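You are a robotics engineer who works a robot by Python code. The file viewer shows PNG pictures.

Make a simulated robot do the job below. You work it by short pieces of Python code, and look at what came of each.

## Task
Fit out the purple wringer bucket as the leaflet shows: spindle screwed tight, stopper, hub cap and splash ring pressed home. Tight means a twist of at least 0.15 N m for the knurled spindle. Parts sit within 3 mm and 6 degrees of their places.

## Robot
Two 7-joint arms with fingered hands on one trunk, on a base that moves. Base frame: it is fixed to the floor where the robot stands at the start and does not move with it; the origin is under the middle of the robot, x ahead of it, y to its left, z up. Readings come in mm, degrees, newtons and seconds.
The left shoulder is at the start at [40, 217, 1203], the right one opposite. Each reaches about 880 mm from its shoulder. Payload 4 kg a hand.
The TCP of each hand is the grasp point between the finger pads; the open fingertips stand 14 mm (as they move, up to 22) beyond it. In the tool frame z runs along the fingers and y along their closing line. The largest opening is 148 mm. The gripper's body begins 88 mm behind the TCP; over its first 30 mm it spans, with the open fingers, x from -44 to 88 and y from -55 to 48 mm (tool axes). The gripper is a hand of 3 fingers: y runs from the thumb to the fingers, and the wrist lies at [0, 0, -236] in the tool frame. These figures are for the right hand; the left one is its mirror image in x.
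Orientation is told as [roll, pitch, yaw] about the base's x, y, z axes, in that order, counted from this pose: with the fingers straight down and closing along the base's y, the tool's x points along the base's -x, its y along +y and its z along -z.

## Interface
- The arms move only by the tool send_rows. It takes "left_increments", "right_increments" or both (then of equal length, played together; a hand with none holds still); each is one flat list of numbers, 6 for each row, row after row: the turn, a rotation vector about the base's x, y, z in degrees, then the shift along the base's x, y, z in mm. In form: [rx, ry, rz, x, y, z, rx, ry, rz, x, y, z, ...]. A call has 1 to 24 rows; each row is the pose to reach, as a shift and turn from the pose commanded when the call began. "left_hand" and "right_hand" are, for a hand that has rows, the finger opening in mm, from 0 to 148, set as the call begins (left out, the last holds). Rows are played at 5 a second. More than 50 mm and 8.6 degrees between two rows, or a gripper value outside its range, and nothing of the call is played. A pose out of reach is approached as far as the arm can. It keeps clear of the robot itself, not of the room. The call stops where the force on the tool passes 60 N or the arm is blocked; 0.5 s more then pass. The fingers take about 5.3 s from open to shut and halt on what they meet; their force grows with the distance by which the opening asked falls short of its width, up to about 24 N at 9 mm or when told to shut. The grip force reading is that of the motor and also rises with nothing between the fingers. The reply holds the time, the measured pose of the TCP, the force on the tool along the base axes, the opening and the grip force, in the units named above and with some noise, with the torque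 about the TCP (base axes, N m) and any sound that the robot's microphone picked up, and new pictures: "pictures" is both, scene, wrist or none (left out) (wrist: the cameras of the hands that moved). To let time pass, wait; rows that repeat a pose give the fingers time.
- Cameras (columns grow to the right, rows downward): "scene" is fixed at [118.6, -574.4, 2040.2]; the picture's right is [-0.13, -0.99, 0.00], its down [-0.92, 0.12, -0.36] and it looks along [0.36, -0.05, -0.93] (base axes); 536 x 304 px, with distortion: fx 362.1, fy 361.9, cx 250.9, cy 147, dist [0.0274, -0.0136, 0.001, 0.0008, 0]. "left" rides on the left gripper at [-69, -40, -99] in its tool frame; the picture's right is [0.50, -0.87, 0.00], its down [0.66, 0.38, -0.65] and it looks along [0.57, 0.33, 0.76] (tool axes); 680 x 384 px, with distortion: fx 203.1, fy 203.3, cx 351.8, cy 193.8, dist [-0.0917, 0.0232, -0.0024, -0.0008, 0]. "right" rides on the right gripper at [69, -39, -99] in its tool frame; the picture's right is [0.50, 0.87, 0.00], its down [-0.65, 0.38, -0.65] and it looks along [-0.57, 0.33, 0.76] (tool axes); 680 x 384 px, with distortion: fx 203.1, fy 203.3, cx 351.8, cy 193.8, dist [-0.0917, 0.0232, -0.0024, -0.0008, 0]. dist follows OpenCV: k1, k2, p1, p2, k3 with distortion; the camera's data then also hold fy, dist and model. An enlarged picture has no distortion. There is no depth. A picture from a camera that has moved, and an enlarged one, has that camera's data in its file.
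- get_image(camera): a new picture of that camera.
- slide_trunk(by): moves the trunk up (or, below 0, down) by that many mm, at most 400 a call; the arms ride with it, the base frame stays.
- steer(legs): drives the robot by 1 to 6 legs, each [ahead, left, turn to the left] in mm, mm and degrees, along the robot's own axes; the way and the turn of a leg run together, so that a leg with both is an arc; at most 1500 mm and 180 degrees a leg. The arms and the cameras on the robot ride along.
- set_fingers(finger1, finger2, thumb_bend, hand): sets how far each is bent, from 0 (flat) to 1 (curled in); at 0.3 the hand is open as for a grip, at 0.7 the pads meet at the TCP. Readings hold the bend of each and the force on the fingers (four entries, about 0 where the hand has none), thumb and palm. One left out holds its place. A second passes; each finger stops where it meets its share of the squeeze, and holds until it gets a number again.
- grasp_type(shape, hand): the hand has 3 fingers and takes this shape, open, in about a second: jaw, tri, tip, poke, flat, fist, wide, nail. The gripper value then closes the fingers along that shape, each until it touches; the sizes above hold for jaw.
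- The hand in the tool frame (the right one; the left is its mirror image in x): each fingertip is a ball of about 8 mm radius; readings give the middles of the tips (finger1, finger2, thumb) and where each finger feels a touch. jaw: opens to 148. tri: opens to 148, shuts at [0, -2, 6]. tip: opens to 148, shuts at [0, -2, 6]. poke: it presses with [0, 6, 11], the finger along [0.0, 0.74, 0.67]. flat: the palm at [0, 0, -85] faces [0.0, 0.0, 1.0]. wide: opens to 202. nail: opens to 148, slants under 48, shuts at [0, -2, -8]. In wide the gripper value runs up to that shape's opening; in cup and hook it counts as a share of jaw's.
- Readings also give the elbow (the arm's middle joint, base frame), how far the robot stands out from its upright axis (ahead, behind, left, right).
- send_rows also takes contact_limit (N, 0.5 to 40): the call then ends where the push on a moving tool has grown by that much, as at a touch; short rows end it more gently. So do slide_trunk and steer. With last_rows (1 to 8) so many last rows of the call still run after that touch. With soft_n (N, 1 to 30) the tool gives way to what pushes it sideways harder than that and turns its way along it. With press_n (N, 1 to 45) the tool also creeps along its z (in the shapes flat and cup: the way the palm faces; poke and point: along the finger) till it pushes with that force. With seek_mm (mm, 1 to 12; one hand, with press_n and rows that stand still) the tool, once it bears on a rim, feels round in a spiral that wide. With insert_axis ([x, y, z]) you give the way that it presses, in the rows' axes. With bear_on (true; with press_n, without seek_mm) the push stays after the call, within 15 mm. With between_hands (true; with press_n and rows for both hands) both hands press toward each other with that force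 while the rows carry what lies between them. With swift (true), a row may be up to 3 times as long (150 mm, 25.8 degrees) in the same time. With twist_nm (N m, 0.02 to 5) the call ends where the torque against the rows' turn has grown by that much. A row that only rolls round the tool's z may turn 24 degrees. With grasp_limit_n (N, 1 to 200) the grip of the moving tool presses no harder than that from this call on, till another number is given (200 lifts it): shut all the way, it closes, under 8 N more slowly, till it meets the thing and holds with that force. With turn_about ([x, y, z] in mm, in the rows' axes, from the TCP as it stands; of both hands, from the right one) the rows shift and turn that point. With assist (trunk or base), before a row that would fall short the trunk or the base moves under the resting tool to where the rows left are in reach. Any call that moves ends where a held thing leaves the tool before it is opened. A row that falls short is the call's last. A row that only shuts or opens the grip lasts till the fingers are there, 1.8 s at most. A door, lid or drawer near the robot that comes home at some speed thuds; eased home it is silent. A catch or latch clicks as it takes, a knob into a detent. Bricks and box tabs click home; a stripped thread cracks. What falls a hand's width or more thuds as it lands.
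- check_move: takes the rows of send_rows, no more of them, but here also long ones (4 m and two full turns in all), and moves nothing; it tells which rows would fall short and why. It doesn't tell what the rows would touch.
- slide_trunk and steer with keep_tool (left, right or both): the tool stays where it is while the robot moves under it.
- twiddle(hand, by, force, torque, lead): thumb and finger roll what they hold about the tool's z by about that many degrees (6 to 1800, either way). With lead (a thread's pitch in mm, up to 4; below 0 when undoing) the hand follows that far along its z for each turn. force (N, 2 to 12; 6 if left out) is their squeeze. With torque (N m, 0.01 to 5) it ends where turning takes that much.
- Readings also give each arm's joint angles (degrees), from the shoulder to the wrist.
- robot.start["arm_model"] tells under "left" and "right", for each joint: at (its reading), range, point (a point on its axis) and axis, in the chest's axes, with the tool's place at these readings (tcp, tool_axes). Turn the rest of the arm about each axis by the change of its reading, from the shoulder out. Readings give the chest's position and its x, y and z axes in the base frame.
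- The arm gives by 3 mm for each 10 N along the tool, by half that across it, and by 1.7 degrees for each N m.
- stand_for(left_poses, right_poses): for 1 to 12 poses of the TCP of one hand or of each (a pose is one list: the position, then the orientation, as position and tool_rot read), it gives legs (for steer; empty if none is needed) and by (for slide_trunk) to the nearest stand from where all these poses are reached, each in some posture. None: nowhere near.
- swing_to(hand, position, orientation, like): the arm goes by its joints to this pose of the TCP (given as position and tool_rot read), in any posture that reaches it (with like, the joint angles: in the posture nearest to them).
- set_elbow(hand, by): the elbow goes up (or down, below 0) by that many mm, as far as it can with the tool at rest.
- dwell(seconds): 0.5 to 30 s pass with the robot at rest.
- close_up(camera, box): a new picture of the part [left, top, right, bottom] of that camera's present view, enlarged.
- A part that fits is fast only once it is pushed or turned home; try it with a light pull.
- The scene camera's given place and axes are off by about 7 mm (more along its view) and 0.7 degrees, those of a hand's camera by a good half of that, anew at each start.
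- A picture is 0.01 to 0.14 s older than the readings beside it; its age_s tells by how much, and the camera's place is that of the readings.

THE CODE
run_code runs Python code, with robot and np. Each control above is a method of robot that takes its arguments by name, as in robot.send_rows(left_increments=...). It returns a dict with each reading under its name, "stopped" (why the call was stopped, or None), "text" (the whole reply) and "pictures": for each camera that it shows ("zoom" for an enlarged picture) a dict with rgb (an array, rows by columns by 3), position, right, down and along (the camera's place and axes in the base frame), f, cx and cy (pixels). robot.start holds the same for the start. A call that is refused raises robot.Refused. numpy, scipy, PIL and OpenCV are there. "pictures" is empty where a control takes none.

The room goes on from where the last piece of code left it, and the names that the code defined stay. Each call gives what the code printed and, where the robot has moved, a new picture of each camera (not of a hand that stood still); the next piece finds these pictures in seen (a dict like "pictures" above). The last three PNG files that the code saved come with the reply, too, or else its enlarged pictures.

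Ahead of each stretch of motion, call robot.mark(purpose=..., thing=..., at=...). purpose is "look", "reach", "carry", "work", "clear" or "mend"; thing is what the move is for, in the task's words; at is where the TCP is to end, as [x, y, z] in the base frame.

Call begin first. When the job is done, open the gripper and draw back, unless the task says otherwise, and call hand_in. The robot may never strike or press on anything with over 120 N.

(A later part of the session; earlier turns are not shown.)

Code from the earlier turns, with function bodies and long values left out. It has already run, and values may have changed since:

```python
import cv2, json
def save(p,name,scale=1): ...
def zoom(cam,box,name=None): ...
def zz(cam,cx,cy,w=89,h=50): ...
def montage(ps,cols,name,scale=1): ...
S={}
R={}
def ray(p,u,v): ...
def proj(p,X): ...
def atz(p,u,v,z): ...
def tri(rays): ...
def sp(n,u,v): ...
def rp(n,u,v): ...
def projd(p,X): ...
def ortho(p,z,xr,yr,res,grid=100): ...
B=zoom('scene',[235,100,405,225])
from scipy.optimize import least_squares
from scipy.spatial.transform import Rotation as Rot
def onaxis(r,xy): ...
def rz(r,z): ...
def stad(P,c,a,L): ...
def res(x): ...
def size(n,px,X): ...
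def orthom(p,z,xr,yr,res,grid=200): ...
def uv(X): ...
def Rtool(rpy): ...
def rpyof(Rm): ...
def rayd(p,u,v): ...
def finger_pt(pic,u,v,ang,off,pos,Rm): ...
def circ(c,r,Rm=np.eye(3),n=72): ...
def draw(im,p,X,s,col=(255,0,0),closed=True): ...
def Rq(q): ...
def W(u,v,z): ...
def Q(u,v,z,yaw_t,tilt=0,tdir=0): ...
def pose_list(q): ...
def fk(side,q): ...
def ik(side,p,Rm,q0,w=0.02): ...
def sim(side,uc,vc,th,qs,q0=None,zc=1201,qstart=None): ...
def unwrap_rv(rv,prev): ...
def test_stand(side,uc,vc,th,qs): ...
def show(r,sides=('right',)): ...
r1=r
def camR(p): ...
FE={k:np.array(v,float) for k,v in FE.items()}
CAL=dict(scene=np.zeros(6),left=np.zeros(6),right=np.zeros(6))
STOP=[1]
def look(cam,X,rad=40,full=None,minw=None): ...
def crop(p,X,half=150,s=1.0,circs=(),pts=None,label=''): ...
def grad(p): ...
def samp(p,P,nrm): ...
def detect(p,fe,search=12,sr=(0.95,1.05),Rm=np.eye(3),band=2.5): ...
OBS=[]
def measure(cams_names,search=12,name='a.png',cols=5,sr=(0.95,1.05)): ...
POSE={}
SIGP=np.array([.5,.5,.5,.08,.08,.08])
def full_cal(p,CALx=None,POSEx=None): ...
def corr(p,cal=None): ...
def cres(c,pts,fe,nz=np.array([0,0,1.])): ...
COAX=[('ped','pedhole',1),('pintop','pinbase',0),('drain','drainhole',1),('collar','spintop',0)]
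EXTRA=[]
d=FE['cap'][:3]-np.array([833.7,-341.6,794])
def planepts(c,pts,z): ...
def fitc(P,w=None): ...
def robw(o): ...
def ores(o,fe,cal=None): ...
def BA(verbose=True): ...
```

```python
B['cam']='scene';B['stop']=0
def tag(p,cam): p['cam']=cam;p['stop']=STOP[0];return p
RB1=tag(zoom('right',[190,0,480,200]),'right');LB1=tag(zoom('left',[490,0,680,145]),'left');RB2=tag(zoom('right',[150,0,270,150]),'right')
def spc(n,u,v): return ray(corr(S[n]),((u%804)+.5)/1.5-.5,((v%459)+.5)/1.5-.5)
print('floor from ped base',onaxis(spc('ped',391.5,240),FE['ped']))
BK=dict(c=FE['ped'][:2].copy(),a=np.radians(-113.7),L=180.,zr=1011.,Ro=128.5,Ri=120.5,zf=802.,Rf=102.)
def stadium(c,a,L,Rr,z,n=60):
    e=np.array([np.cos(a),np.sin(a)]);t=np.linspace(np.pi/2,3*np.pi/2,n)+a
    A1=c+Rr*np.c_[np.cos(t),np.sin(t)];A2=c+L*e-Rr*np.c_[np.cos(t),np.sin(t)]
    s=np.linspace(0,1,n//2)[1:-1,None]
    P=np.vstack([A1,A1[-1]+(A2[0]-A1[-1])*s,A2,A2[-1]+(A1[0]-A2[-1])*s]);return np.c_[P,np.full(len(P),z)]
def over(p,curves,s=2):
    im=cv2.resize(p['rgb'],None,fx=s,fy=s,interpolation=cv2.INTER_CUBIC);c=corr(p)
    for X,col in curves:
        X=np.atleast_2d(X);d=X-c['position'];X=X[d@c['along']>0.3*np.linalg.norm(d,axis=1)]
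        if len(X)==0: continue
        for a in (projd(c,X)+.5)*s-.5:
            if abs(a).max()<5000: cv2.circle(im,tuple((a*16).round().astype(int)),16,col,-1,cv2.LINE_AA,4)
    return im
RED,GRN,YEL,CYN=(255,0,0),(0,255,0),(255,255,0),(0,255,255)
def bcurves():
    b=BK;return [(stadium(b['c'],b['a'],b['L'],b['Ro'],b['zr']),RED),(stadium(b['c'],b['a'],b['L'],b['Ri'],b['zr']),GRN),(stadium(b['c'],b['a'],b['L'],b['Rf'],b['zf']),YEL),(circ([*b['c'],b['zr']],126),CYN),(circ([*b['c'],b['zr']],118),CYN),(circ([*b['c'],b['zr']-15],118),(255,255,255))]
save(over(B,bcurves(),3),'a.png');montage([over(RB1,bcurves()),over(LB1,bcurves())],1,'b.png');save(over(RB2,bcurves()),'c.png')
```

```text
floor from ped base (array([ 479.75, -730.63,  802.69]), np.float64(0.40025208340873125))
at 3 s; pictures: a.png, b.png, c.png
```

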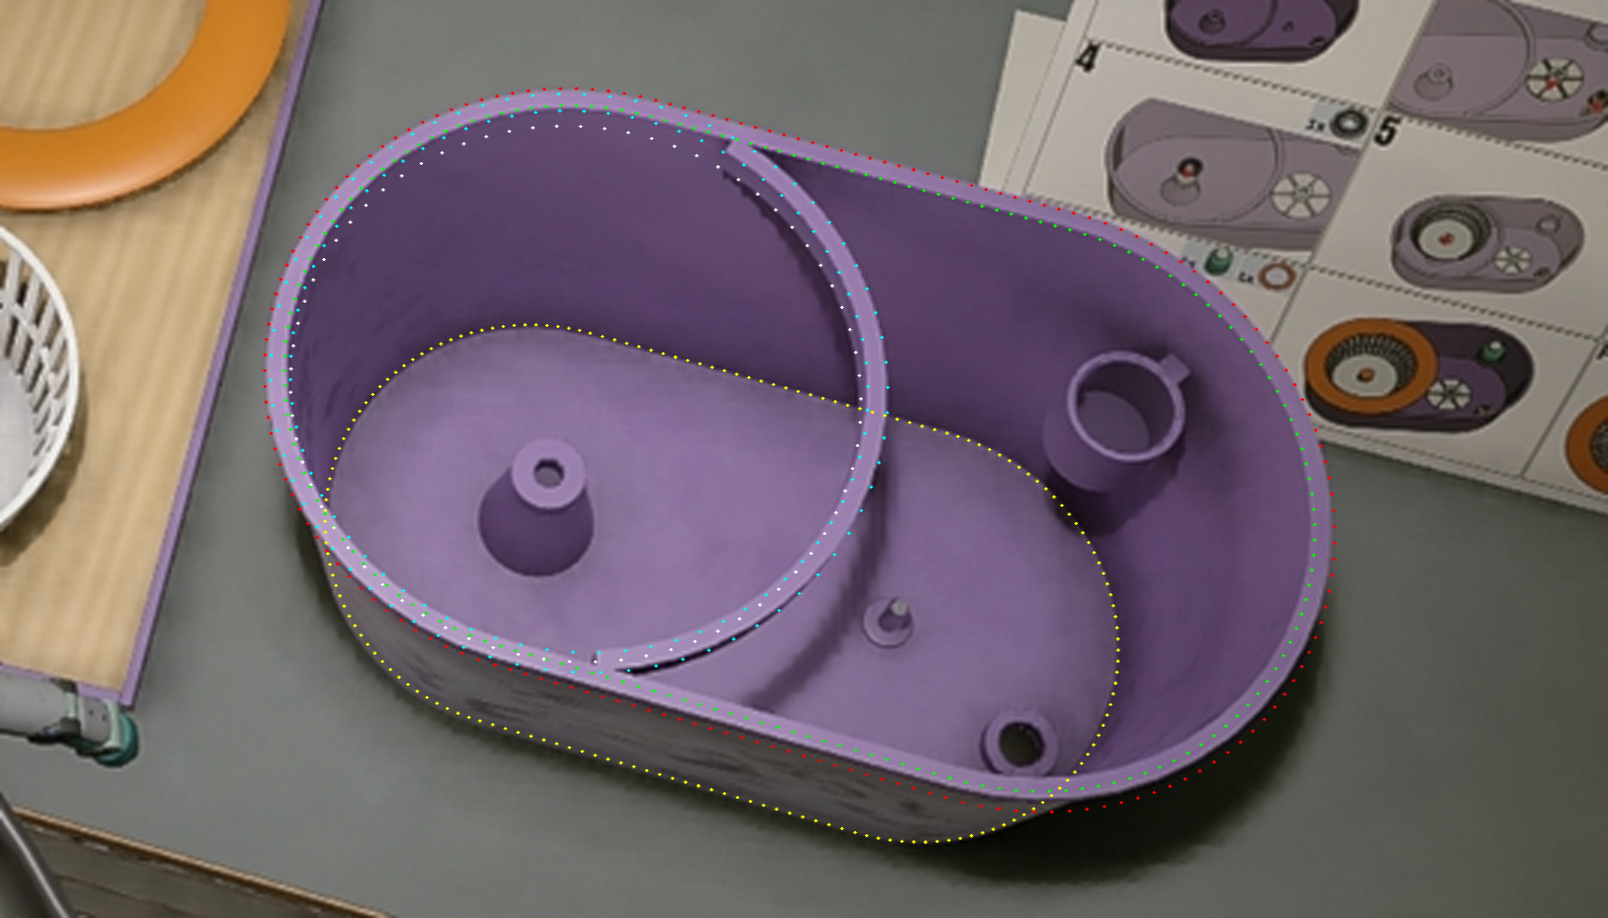

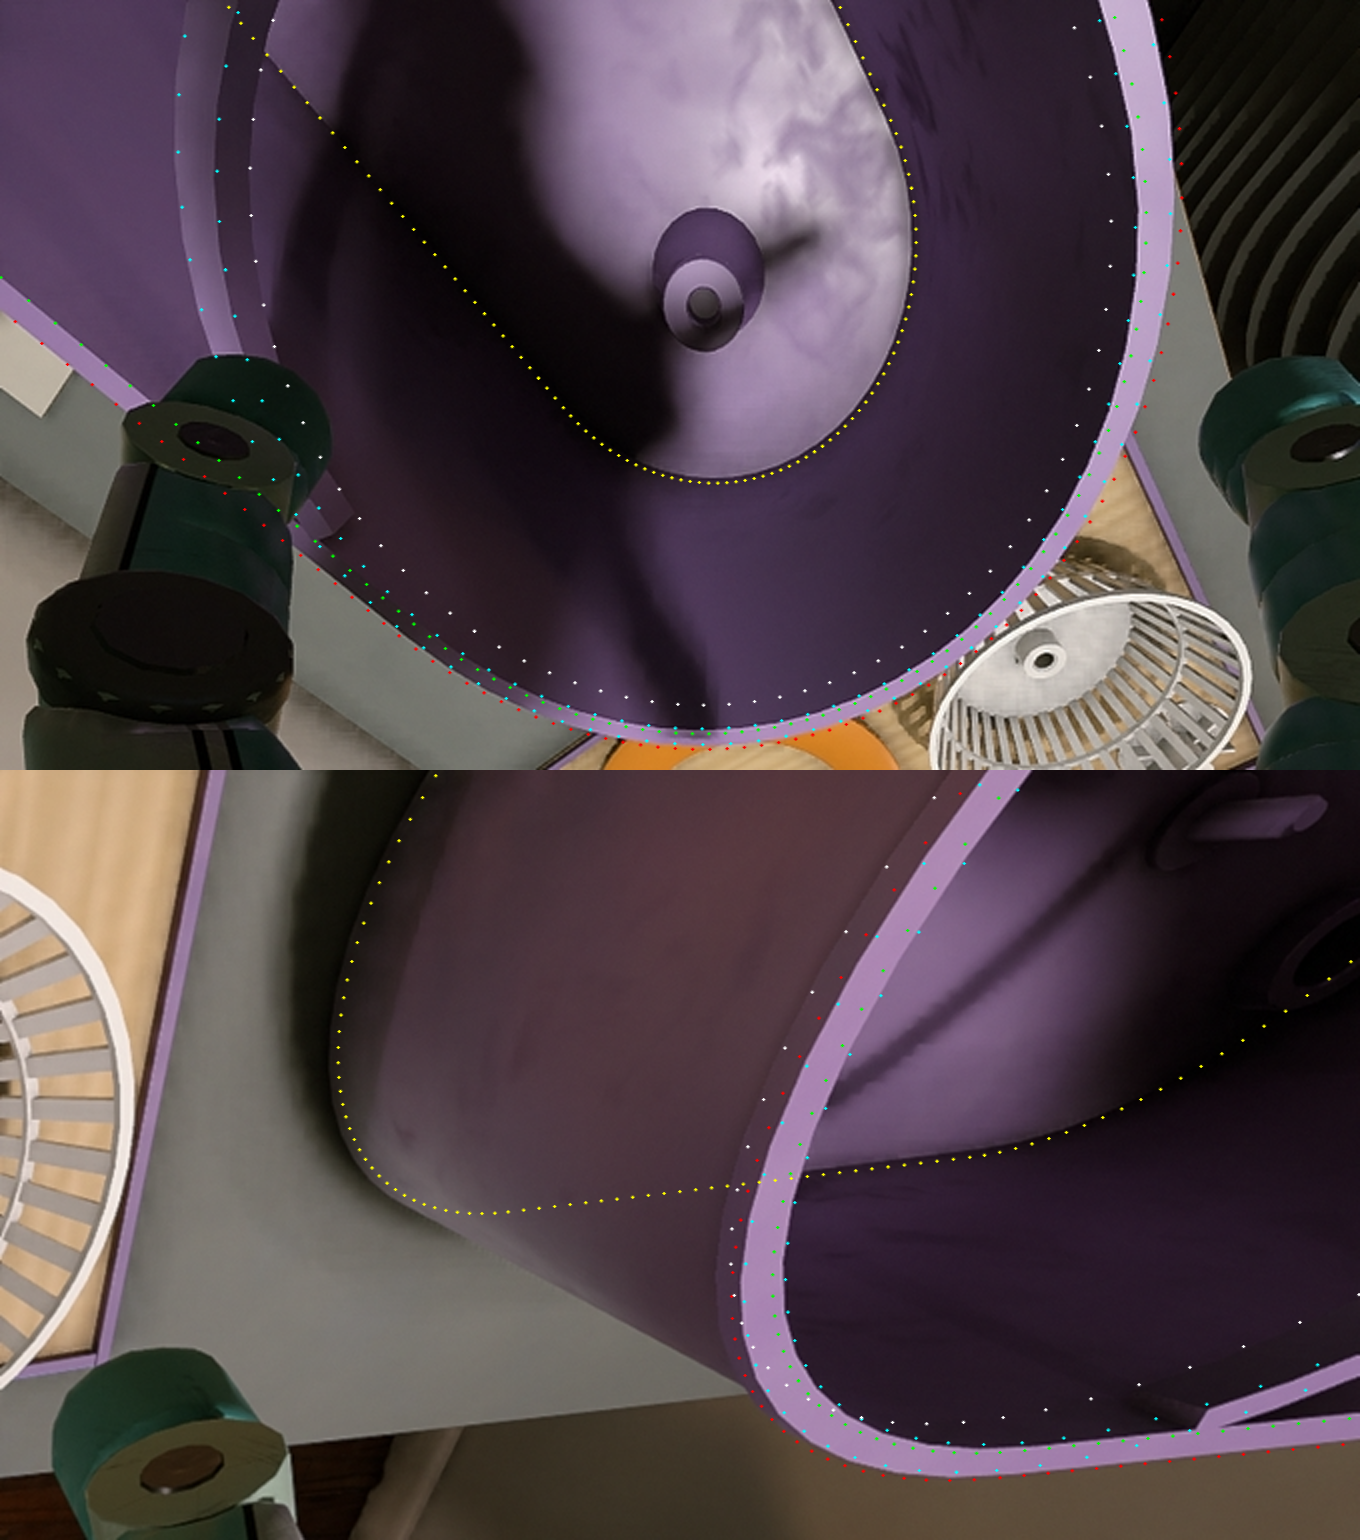

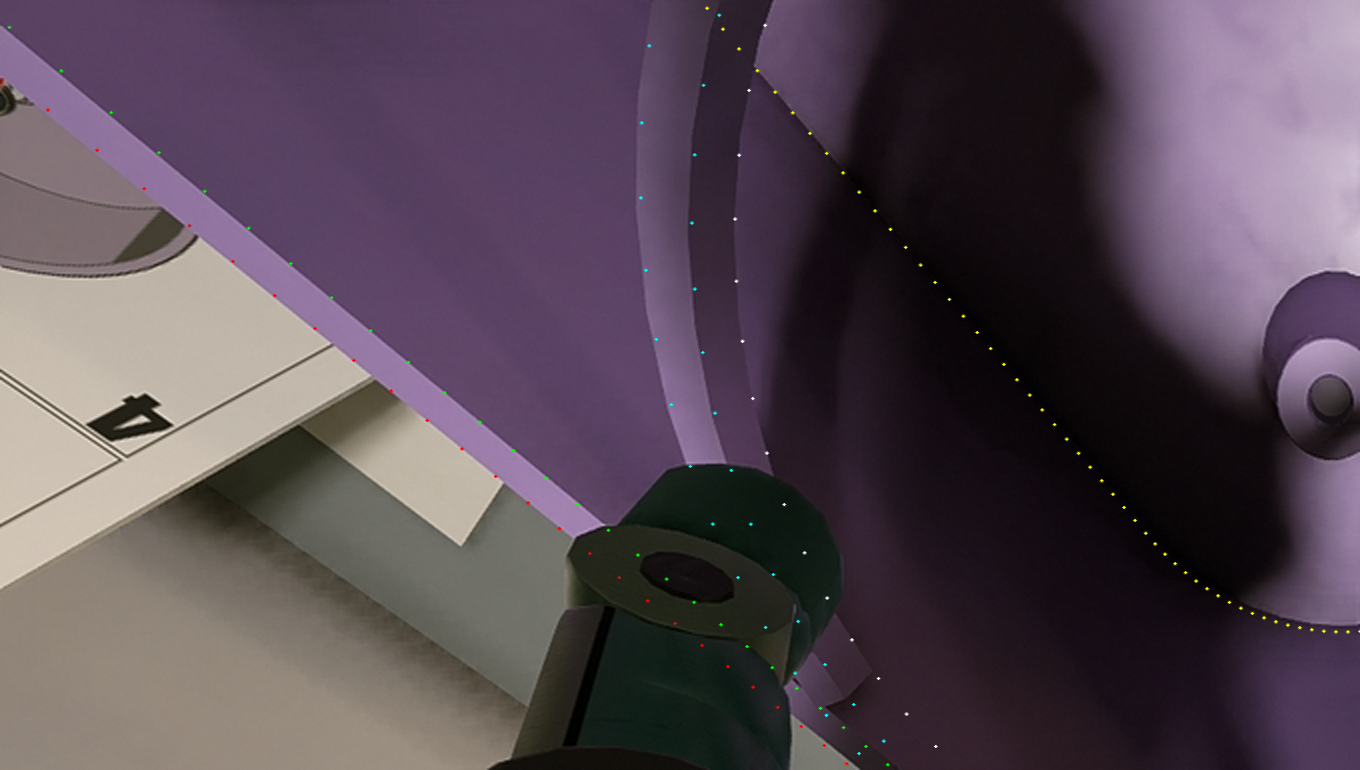

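```python
def edgepts(p,X,band,minG=1.0):
    c=corr(p);d=X-c['position'];vis=d@c['along']>0.3*np.linalg.norm(d,axis=1)
    q=proj(c,X);t=np.gradient(q,axis=0);nrm=np.c_[t[:,1],-t[:,0]];nrm/=np.linalg.norm(nrm,axis=1)[:,None]
    H,Wd=p['rgb'].shape[:2];vis&=(q[:,0]>band+2)&(q[:,0]<Wd-band-3)&(q[:,1]>band+2)&(q[:,1]<H-band-3)
    q=q[vis];nrm=nrm[vis]
    if len(q)==0: return q
    ts=np.arange(-band,band+.01,.2);G=samp(p,q[None]+ts[:,None,None]*nrm[None],nrm);i=G.argmax(0)
    ok=(i>0)&(i<len(ts)-1)&(G.max(0)>minG);return (q+ts[i][:,None]*nrm)[ok]
def fitbucket(pics,keys=('a','L','zr','Ro','Ri','Rf','zf'),band=3):
    b=BK;E=[]
    for p in pics:
        for rk,zk in [('Ro','zr'),('Ri','zr'),('Rf','zf')]:
            e=edgepts(p,stadium(b['c'],b['a'],b['L'],b[rk],b[zk]),band,2)
            if len(e): E.append((corr(p),e,rk,zk))
    def res(x):
        d=dict(b);d.update(zip(keys,x[2:]));d['a']=d['a']
        return np.concatenate([stad(planepts(c,e,d[zk]),x[:2],d['a'],d['L'])-d[rk] for c,e,rk,zk in E]+[(x[:2]-FE['ped'][:2])*1]*10)
    s=least_squares(res,np.r_[b['c'],[b[k] for k in keys]],loss='cauchy',f_scale=.3,x_scale='jac')
    b['c']=s.x[:2];b.update(zip(keys,s.x[2:]));print({k:np.round(v,2) for k,v in b.items()},np.degrees(b['a']),np.median(abs(s.fun)))
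BK.update(Ro=126.3,Ri=118.8,Rf=100,zr=1012,a=np.radians(-113.3));fitbucket([B,RB1,LB1,RB2])
def slide(n,z):
    o=[o for o in OBS if o['ok'] and o['n']==n][0];k=fitc(planepts(corr(o['p']),o['pts'],z),o['w']);FE[n]=np.array([k[0],k[1],z,k[2]])
slide('pinbase',805);slide('pintop',832);slide('drain',812);slide('drainhole',812)
LP=tag(zoom('left',[625,0,680,45]),'left');LP['rgb']=(255*(LP['rgb']/255.)**.55).astype(np.uint8)
def fc(n,col=RED): return (circ(FE[n][:3],FE[n][3]),col)
save(over(LP,[fc(n) for n in ['pinbase','pintop','drain','drainhole']]),'a.png')
def rev(c,prof,Rm=np.eye(3),cols=(RED,GRN,YEL,CYN),n=36): return [(circ(np.array(c[:3])+Rm[:,2]*dz,rr,Rm,n),cols[i%len(cols)]) for i,(dz,rr) in enumerate(prof)]
X,e=tri([spc('cap',1142,280),ray(corr(R['stop']),297,228)]);print('stopper',X,e);FE['stopper'][:3]=X
RS1=look('right',X-[0,0,25],40);SS1=look('scene',X-[0,0,25],40)
def gam(p,g=.55): o=dict(p);o['rgb']=(255*(p['rgb']/255.)**g).astype(np.uint8);o.pop('g',None);return o
PS=[(0,8.5),(-2.5,11),(-12,11),(-15,7),(-38,7),(-38,16),(-42,16),(-42,17.5),(-53,17.5)]
PW=[(0,13),(0,6.5),(-1.5,5),(-18,40),(-34,40),(-37,40)]
def cropo(p,curves,X,half,s):
    im=over(p,curves,s);u,v=(proj(corr(p),np.array(X[:3],float))+.5)*s
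    return cv2.warpAffine(im,np.array([[1,0,half-round(u)],[0,1,half-round(v)]],float),(2*half,2*half))
montage([cropo(gam(p),rev(X,PS),X-[0,0,25],300,2.5) for p in [R['stop'],RS1,SS1]]+[cropo(p,rev(FE['wheel'],PW),FE['wheel'][:3]-[0,0,25],300,1.7) for p in [R['wheel'],OBS[35]['p'],OBS[14]['p']]],3,'b.png')
```

```text
{'c': array([ 479.96, -730.33]), 'a': np.float64(-1.97), 'L': np.float64(179.81), 'zr': np.float64(1011.14), 'Ro': np.float64(126.71), 'Ri': np.float64(118.49), 'zf': np.float64(800.68), 'Rf': np.float64(100.58)} -112.77909968506802 0.3804073612442096
stopper [ 745.92 -315.68  853.16] [0.622811299958333, 0.6228112999581916]
at 3 s; pictures: a.png, b.png
```

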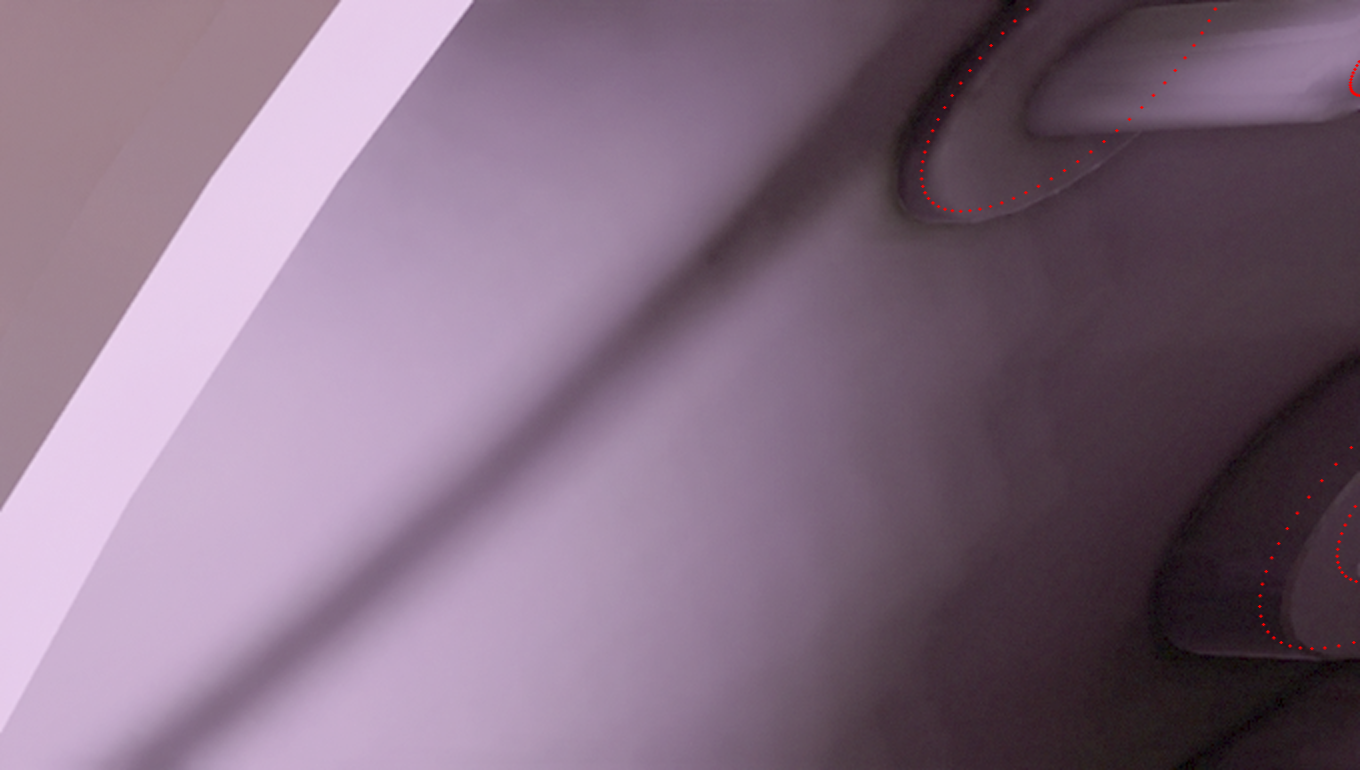

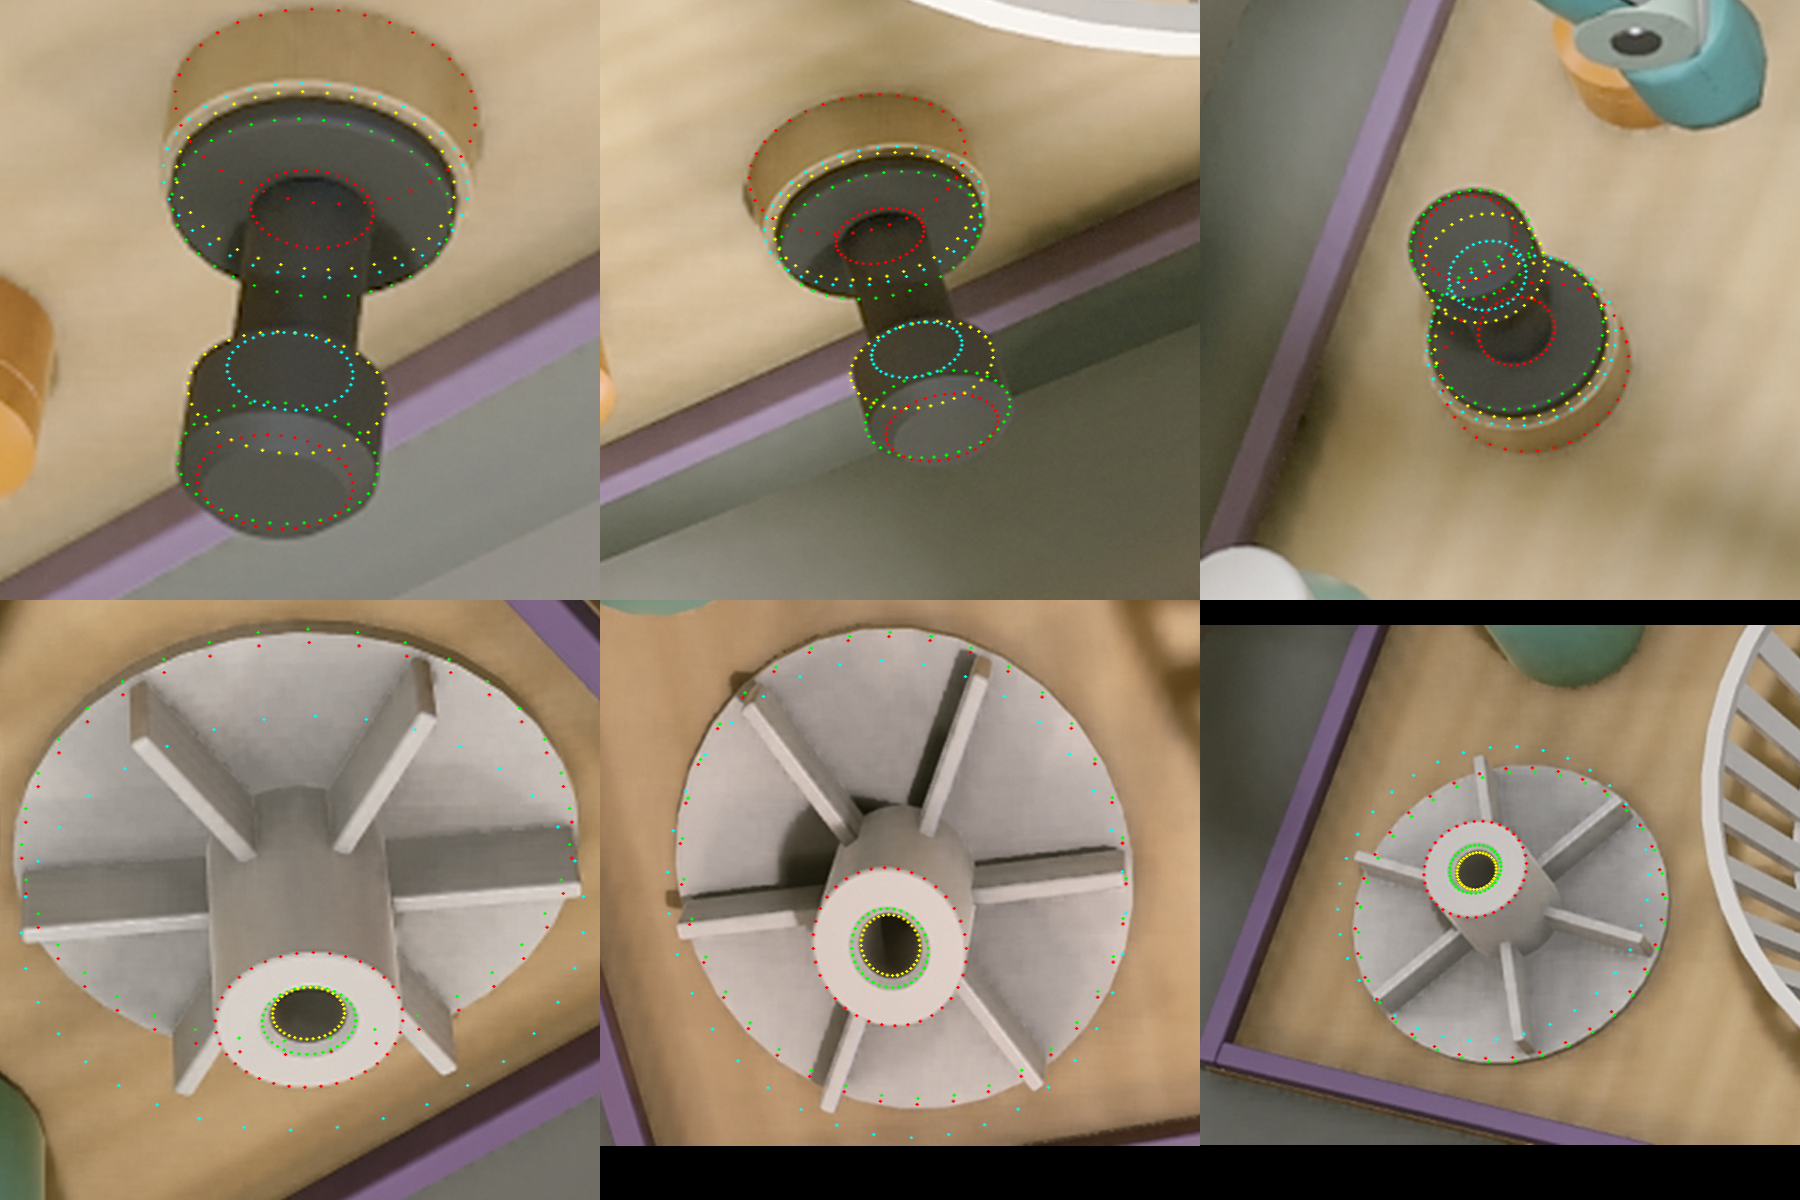

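```python
slide('pinbase',804);slide('pintop',831.5);slide('drain',815);slide('drainhole',815);FE['stopper'][:3]=[745.6,-315.7,855]
def bgeo():
    b=BK;e=np.array([np.cos(b['a']),np.sin(b['a'])]);return b['c']+b['L']*e
c2=bgeo()
for z in [930,945,960,975]:
    h=rz(spc('hold',1216,652),z);w=rz(spc('hold',1319,572),z);print(z,h,np.linalg.norm(h[:2]-c2),np.linalg.norm(w[:2]-c2),100.6+18*(z-801)/210)
slide('hold',968)
for n in ['pinbase','pintop','drain','hold']: print(n,FE[n],uv(FE[n][:2]-c2),np.linalg.norm(FE[n][:2]-c2))
def bsdf(P):
    b=BK;s=stad(P[:,:2],b['c'],b['a'],b['L']);z=P[:,2]
    rw=b['Rf']+(b['Ri']-b['Rf'])*np.clip((z-b['zf'])/(b['zr']-b['zf']),0,1)
    def box(dr,dz): return np.hypot(np.maximum(dr,0),np.maximum(dz,0))+np.minimum(np.maximum(dr,dz),0)
    wall=box(abs(s-rw-4)-4,z-b['zr'])
    d=P[:,:2]-b['c'];rr=np.linalg.norm(d,axis=1);side=d@[np.cos(b['a']),np.sin(b['a'])]
    arch=np.where(side>0,box(abs(rr-122.5)-4.2,abs(z-b['zr']+8)-8),999)
    h=FE['hold'];hold=box(np.linalg.norm(P[:,:2]-h[:2],axis=1)-26,abs(z-h[2]+24)-24)
    return np.stack([wall,arch,hold],1)
def fingerj(gap):
    rt=gap/2+8;s=(rt-8)/74
    return np.array([(36,-92),(37+26*s,-42-5*s),(26+47*s,-13-6*s),(rt,6)])
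def handcloud(side,gap,corner=22):
    P=[];sx=1 if side=='right' else -1;J=fingerj(gap)
    for a in np.radians([30,150,-90]):
        for i,(ra,rb) in enumerate([(11,11),(11,10),(10,8)]):
            for s in np.linspace(0,1,4):
                q=J[i]+(J[i+1]-J[i])*s;P.append([q[0]*np.cos(a),q[0]*np.sin(a),q[1],ra+(rb-ra)*s,0])
    for z in np.linspace(-88,-136,7):
        for a in np.radians(np.arange(5,360,10)):
            P.append([np.sign(np.cos(a))*(44-corner)+corner*np.cos(a),np.sign(np.sin(a))*(48-corner)+corner*np.sin(a),z,0,1])
        for t in np.linspace(-20,20,5): P+=[[t,48,z,0,1],[t,-48,z,0,1],[44,t,z,0,1],[-44,t,z,0,1]]
    c=np.array([69,-39.5,-99]);al=np.array([-.57,.33,.76]);ri=np.array([.5,.87,0]);dn=np.array([-.65,.38,-.65])
    for i in (-12,0,12):
        for j in (-12,0,12):
            for k in (0,-13,-26): P.append([*(c+i*ri+j*dn+k*al),0,2])
    for rr in (55,65,75): P.append([rr*.866,-rr*.5,-112,7,2])
    for z,rr in [(-145,34),(-155,36),(-165,37),(-175,40),(-185,46),(-195,54),(-205,60),(-220,64),(-236,66)]:
        for a in np.radians(np.arange(0,360,15)): P.append([rr*np.cos(a),rr*np.sin(a),z,0,3])
    P=np.array(P);P[:,0]*=sx;return P
def clear(HC,q,detail=False):
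    D=bsdf(q[:3]+HC[:,:3]@Rq(q).T)-HC[:,3:4]
    if detail: return {nm:D[HC[:,4]==k].min(0).round().tolist() for k,nm in enumerate(['fing','palm','cam','neck'])}
    return D.min()
def QB(X,yaw_t,tilt=0,tdir=0):
    q=Q(0,0,0,yaw_t,tilt,tdir);q[:3]=X[:3];return q
HC=handcloud('right',34);pn=FE['pintop']
for yaw in [-60,-45,-30,0,30,90]:
  for tilt in [0,4,7]:
    out=[]
    for z in [832,850,865,890,920,960]:
        rng=[(0,0)] if z<870 else [(a,b) for a in (-10,0,10,20) for b in (0,-10,-20)]
        cs=[(clear(HC,QB(np.r_[pn[:2],z]+W(a,b,0),yaw,tilt,-90)),a,b) for a,b in rng];m=max(cs);out.append((round(m[0]),m[1],m[2]))
    print(yaw,tilt,out)
HC=handcloud('right',22);dr=FE['drain'];td=np.degrees(np.arctan2(*uv(c2-dr[:2])[::-1]));print('td',td)
for yaw in [-125,-110,-95,-80,-65,145]:
  for tilt in [8,12,16,20]:
    print(yaw,tilt,clear(HC,QB([*dr[:2],845],yaw,tilt,td),True))
```

```text
930 [ 463.35 -979.15  930.  ] 98.51779371734706 132.37958283938835 111.65714285714284
945 [ 458.65 -973.62  945.  ] 91.32967540791148 124.74014394386381 112.94285714285714
960 [ 453.94 -968.09  960.  ] 84.15410394277438 117.11067106096779 114.22857142857143
975 [ 449.24 -962.56  975.  ] 76.99458734108667 109.4932475012659 115.5142857142857
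pinbase [ 409.33 -888.26  804.     11.36] [-4.09  6.79] 7.922050030838305
pintop [ 409.3  -887.96  831.5     3.43] [-4.23  7.04] 8.215376707332082
drain [ 342.33 -935.73  815.     16.73] [-46.36 -63.62] 78.7170553967651
hold [ 450.88 -964.71  968.     21.03] [ 64.69 -46.52] 79.68461749666983
-60 0 [(6, 0, 0), (9, 0, 0), (-4, 0, 0), (6, -10, -20), (6, -10, -20), (12, -10, -20)]
-60 4 [(4, 0, 0), (5, 0, 0), (1, 0, 0), (7, -10, -10), (8, -10, -10), (14, -10, -20)]
-60 7 [(-1, 0, 0), (0, 0, 0), (2, 0, 0), (7, -10, -10), (8, -10, -10), (13, -10, -20)]
-45 0 [(4, 0, 0), (5, 0, 0), (-4, 0, 0), (0, 0, -10), (7, -10, -20), (14, -10, -20)]
-45 4 [(4, 0, 0), (5, 0, 0), (-1, 0, 0), (3, 0, -10), (7, -10, -10), (14, -10, -20)]
-45 7 [(4, 0, 0), (5, 0, 0), (6, 0, 0), (4, 10, 0), (9, -10, -10), (13, -10, -20)]
-30 0 [(3, 0, 0), (4, 0, 0), (-4, 0, 0), (5, 0, -20), (11, -10, -20), (19, -10, -20)]
-30 4 [(2, 0, 0), (3, 0, 0), (0, 0, 0), (6, 10, -10), (9, -10, -20), (18, -10, -20)]
-30 7 [(1, 0, 0), (3, 0, 0), (4, 0, 0), (4, 0, -10), (9, 0, -10), (18, -10, -20)]
0 0 [(5, 0, 0), (6, 0, 0), (-2, 0, 0), (10, 20, -20), (18, 10, -20), (35, -10, -20)]
0 4 [(2, 0, 0), (3, 0, 0), (3, 0, 0), (7, 10, -10), (14, 10, -10), (34, -10, -20)]
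0 7 [(-1, 0, 0), (0, 0, 0), (1, 0, 0), (4, 10, -10), (13, 10, -10), (33, -10, -20)]
30 0 [(6, 0, 0), (8, 0, 0), (-4, 0, 0), (1, 10, -10), (11, 0, -20), (18, -10, -20)]
30 4 [(1, 0, 0), (2, 0, 0), (0, 0, 0), (1, 10, -10), (7, 0, -10), (21, -10, -20)]
30 7 [(-3, 0, 0), (-2, 0, 0), (-1, 0, 0), (3, 0, 0), (5, 0, -10), (24, -10, -20)]
90 0 [(-5, 0, 0), (-5, 0, 0), (-4, 0, 0), (12, -10, -10), (12, -10, -20), (19, -10, -20)]
90 4 [(-1, 0, 0), (-1, 0, 0), (-1, 0, 0), (9, -10, 0), (14, -10, -10), (18, -10, -20)]
90 7 [(-2, 0, 0), (-2, 0, 0), (-1, 0, 0), (9, -10, 0), (13, -10, 0), (18, -10, -20)]
td 53.92175114900108
-125 8 {'fing': [-12.0, 100.0, 35.0], 'palm': [-2.0, 55.0, 19.0], 'cam': [68.0, 40.0, 76.0], 'neck': [25.0, 46.0, 43.0]}
-125 12 {'fing': [-9.0, 97.0, 32.0], 'palm': [5.0, 50.0, 14.0], 'cam': [71.0, 43.0, 76.0], 'neck': [35.0, 34.0, 37.0]}
-125 16 {'fing': [-7.0, 93.0, 30.0], 'palm': [11.0, 47.0, 10.0], 'cam': [74.0, 48.0, 75.0], 'neck': [46.0, 21.0, 31.0]}
-125 20 {'fing': [-6.0, 90.0, 28.0], 'palm': [18.0, 46.0, 7.0], 'cam': [76.0, 55.0, 75.0], 'neck': [56.0, 9.0, 27.0]}
-110 8 {'fing': [-8.0, 94.0, 41.0], 'palm': [-4.0, 60.0, 21.0], 'cam': [46.0, 40.0, 89.0], 'neck': [25.0, 46.0, 43.0]}
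-110 12 {'fing': [-5.0, 93.0, 39.0], 'palm': [1.0, 54.0, 17.0], 'cam': [49.0, 43.0, 88.0], 'neck': [35.0, 34.0, 37.0]}
-110 16 {'fing': [-4.0, 92.0, 37.0], 'palm': [8.0, 49.0, 14.0], 'cam': [51.0, 46.0, 87.0], 'neck': [46.0, 21.0, 31.0]}
-110 20 {'fing': [-2.0, 92.0, 36.0], 'palm': [15.0, 47.0, 12.0], 'cam': [54.0, 50.0, 86.0], 'neck': [56.0, 9.0, 27.0]}
-95 8 {'fing': [-3.0, 90.0, 49.0], 'palm': [-4.0, 63.0, 26.0], 'cam': [21.0, 44.0, 100.0], 'neck': [25.0, 46.0, 43.0]}
-95 12 {'fing': [-1.0, 88.0, 47.0], 'palm': [-1.0, 58.0, 21.0], 'cam': [25.0, 43.0, 98.0], 'neck': [35.0, 34.0, 37.0]}
-95 16 {'fing': [0.0, 88.0, 46.0], 'palm': [6.0, 53.0, 17.0], 'cam': [29.0, 46.0, 97.0], 'neck': [46.0, 21.0, 31.0]}
-95 20 {'fing': [2.0, 88.0, 43.0], 'palm': [13.0, 50.0, 12.0], 'cam': [32.0, 48.0, 96.0], 'neck': [56.0, 9.0, 27.0]}
-80 8 {'fing': [-8.0, 87.0, 50.0], 'palm': [-4.0, 59.0, 26.0], 'cam': [-0.0, 56.0, 109.0], 'neck': [25.0, 46.0, 43.0]}
-80 12 {'fing': [-6.0, 85.0, 45.0], 'palm': [-3.0, 54.0, 19.0], 'cam': [4.0, 51.0, 107.0], 'neck': [35.0, 34.0, 37.0]}
-80 16 {'fing': [-4.0, 85.0, 40.0], 'palm': [5.0, 52.0, 12.0], 'cam': [8.0, 49.0, 105.0], 'neck': [46.0, 21.0, 31.0]}
-80 20 {'fing': [-3.0, 85.0, 35.0], 'palm': [12.0, 51.0, 7.0], 'cam': [12.0, 49.0, 103.0], 'neck': [56.0, 9.0, 27.0]}
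-65 8 {'fing': [-13.0, 86.0, 42.0], 'palm': [-4.0, 55.0, 21.0], 'cam': [-3.0, 73.0, 116.0], 'neck': [25.0, 46.0, 43.0]}
-65 12 {'fing': [-9.0, 84.0, 37.0], 'palm': [-2.0, 51.0, 15.0], 'cam': [-3.0, 66.0, 113.0], 'neck': [35.0, 34.0, 37.0]}
-65 16 {'fing': [-8.0, 83.0, 32.0], 'palm': [5.0, 49.0, 9.0], 'cam': [-3.0, 60.0, 110.0], 'neck': [46.0, 21.0, 31.0]}
-65 20 {'fing': [-6.0, 83.0, 27.0], 'palm': [12.0, 48.0, 5.0], 'cam': [-3.0, 56.0, 108.0], 'neck': [56.0, 9.0, 27.0]}
145 8 {'fing': [-3.0, 90.0, 49.0], 'palm': [-4.0, 54.0, 20.0], 'cam': [14.0, 110.0, -21.0], 'neck': [25.0, 46.0, 43.0]}
145 12 {'fing': [-1.0, 88.0, 47.0], 'palm': [2.0, 49.0, 16.0], 'cam': [15.0, 107.0, -19.0], 'neck': [35.0, 34.0, 37.0]}
145 16 {'fing': [0.0, 88.0, 46.0], 'palm': [9.0, 46.0, 12.0], 'cam': [15.0, 104.0, -23.0], 'neck': [46.0, 21.0, 31.0]}
145 20 {'fing': [2.0, 88.0, 43.0], 'palm': [16.0, 46.0, 11.0], 'cam': [15.0, 102.0, -18.0], 'neck': [56.0, 9.0, 27.0]}
at 3 s; pictures: none, as the robot has not moved
```

```python
HC=handcloud('left',34);res_=[]
for yaw in list(range(20,90,10))+list(range(160,260,10)):
  for tilt,tdir in [(0,0)]+[(t,d) for t in (2,4,6) for d in (-90,-110,-130,-150)]:
    c=[clear(HC,QB([*pn[:2],z],yaw,tilt,tdir)) for z in (838,850,860,868)]
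    res_.append((round(min(c),1),yaw,tilt,tdir))
res_.sort(reverse=True)
for t in (0,2,4,6): print([x for x in res_ if x[2]==t][:4])
for yaw,tilt,tdir in [(50,4,-130),(60,4,-130),(60,5,-130),(70,4,-130)]:
    out=[]
    for z in [838,868,880,900,920,940,960,980]:
        rng=[(0,0)] if z<870 else [(a,b) for a in (-20,-10,0,10) for b in (0,-5,-10,-15,-20)]
        cs=[(clear(HC,QB(np.r_[pn[:2],z]+W(a,b,0),yaw,tilt,tdir)),a,b) for a,b in rng];m=max(cs);out.append((z,round(m[0]),m[1],m[2]))
    print(yaw,tilt,out,clear(HC,QB([*pn[:2],838],yaw,tilt,tdir),True),clear(HC,QB([*pn[:2],868],yaw,tilt,tdir),True))
HL=tag(zoom('scene',[70,20,185,140]),'scene');HR=tag(zoom('scene',[250,65,350,170]),'scene')
def hc_curves(side,rd):
    H=handcloud(side,rd[side+'_finger_gap']);X=np.array(rd[side+'_position'])+H[:,:3]@Rtool(rd[side+'_tool_rot']).T
    return [(X[H[:,4]==k],c) for k,c in enumerate([RED,YEL,RED,CYN])]
save(over(HL,hc_curves('left',r1),3),'a.png');save(over(HR,hc_curves('right',r1),3),'b.png')
```

```text
[(np.float64(-0.3), 80, 0, 0), (np.float64(-2.0), 180, 0, 0), (np.float64(-3.1), 220, 0, 0), (np.float64(-3.1), 40, 0, 0)]
[(np.float64(2.5), 180, 2, -90), (np.float64(2.3), 180, 2, -110), (np.float64(1.5), 180, 2, -130), (np.float64(0.4), 180, 2, -150)]
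[(np.float64(5.6), 180, 4, -110), (np.float64(5.0), 180, 4, -130), (np.float64(4.7), 170, 4, -110), (np.float64(4.5), 170, 4, -90)]
[(np.float64(8.4), 170, 6, -110), (np.float64(7.4), 170, 6, -130), (np.float64(5.8), 60, 6, -90), (np.float64(5.7), 60, 6, -110)]
50 4 [(838, 13, 0, 0), (868, -2, 0, 0), (880, 18, -20, -20), (900, 19, -20, -20), (920, 18, -20, -20), (940, 18, -20, -20), (960, 16, -20, -20), (980, 18, -20, -20)] {'fing': [49.0, 54.0, 14.0], 'palm': [47.0, 18.0, 13.0], 'cam': [19.0, 38.0, 35.0], 'neck': [53.0, 17.0, 32.0]} {'fing': [51.0, 26.0, 10.0], 'palm': [49.0, -2.0, 13.0], 'cam': [22.0, 28.0, 36.0], 'neck': [70.0, 21.0, 53.0]}
60 4 [(838, 13, 0, 0), (868, 0, 0, 0), (880, 18, -20, -20), (900, 18, -20, -20), (920, 18, -20, -20), (940, 18, -20, -20), (960, 16, -20, -20), (980, 18, -20, -20)] {'fing': [50.0, 54.0, 13.0], 'palm': [47.0, 19.0, 14.0], 'cam': [25.0, 28.0, 46.0], 'neck': [53.0, 16.0, 32.0]} {'fing': [52.0, 26.0, 10.0], 'palm': [50.0, 0.0, 14.0], 'cam': [28.0, 13.0, 48.0], 'neck': [70.0, 20.0, 53.0]}
60 5 [(838, 13, 0, 0), (868, 2, 0, 0), (880, 18, -20, -20), (900, 18, -20, -20), (920, 18, -20, -20), (940, 18, -20, -20), (960, 17, -20, -20), (980, 19, -20, -20)] {'fing': [49.0, 54.0, 13.0], 'palm': [46.0, 19.0, 14.0], 'cam': [26.0, 27.0, 45.0], 'neck': [49.0, 19.0, 32.0]} {'fing': [52.0, 26.0, 10.0], 'palm': [49.0, 2.0, 14.0], 'cam': [29.0, 14.0, 47.0], 'neck': [67.0, 22.0, 53.0]}
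70 4 [(838, 11, 0, 0), (868, -1, 0, 0), (880, 7, -10, -20), (900, 7, -10, -20), (920, 11, -20, -20), (940, 19, -20, -20), (960, 18, -20, -20), (980, 20, -20, -20)] {'fing': [51.0, 55.0, 15.0], 'palm': [48.0, 20.0, 11.0], 'cam': [34.0, 25.0, 56.0], 'neck': [53.0, 16.0, 32.0]} {'fing': [54.0, 26.0, 12.0], 'palm': [50.0, 3.0, 11.0], 'cam': [36.0, -1.0, 58.0], 'neck': [70.0, 20.0, 53.0]}
at 3 s; pictures: a.png, b.png
```

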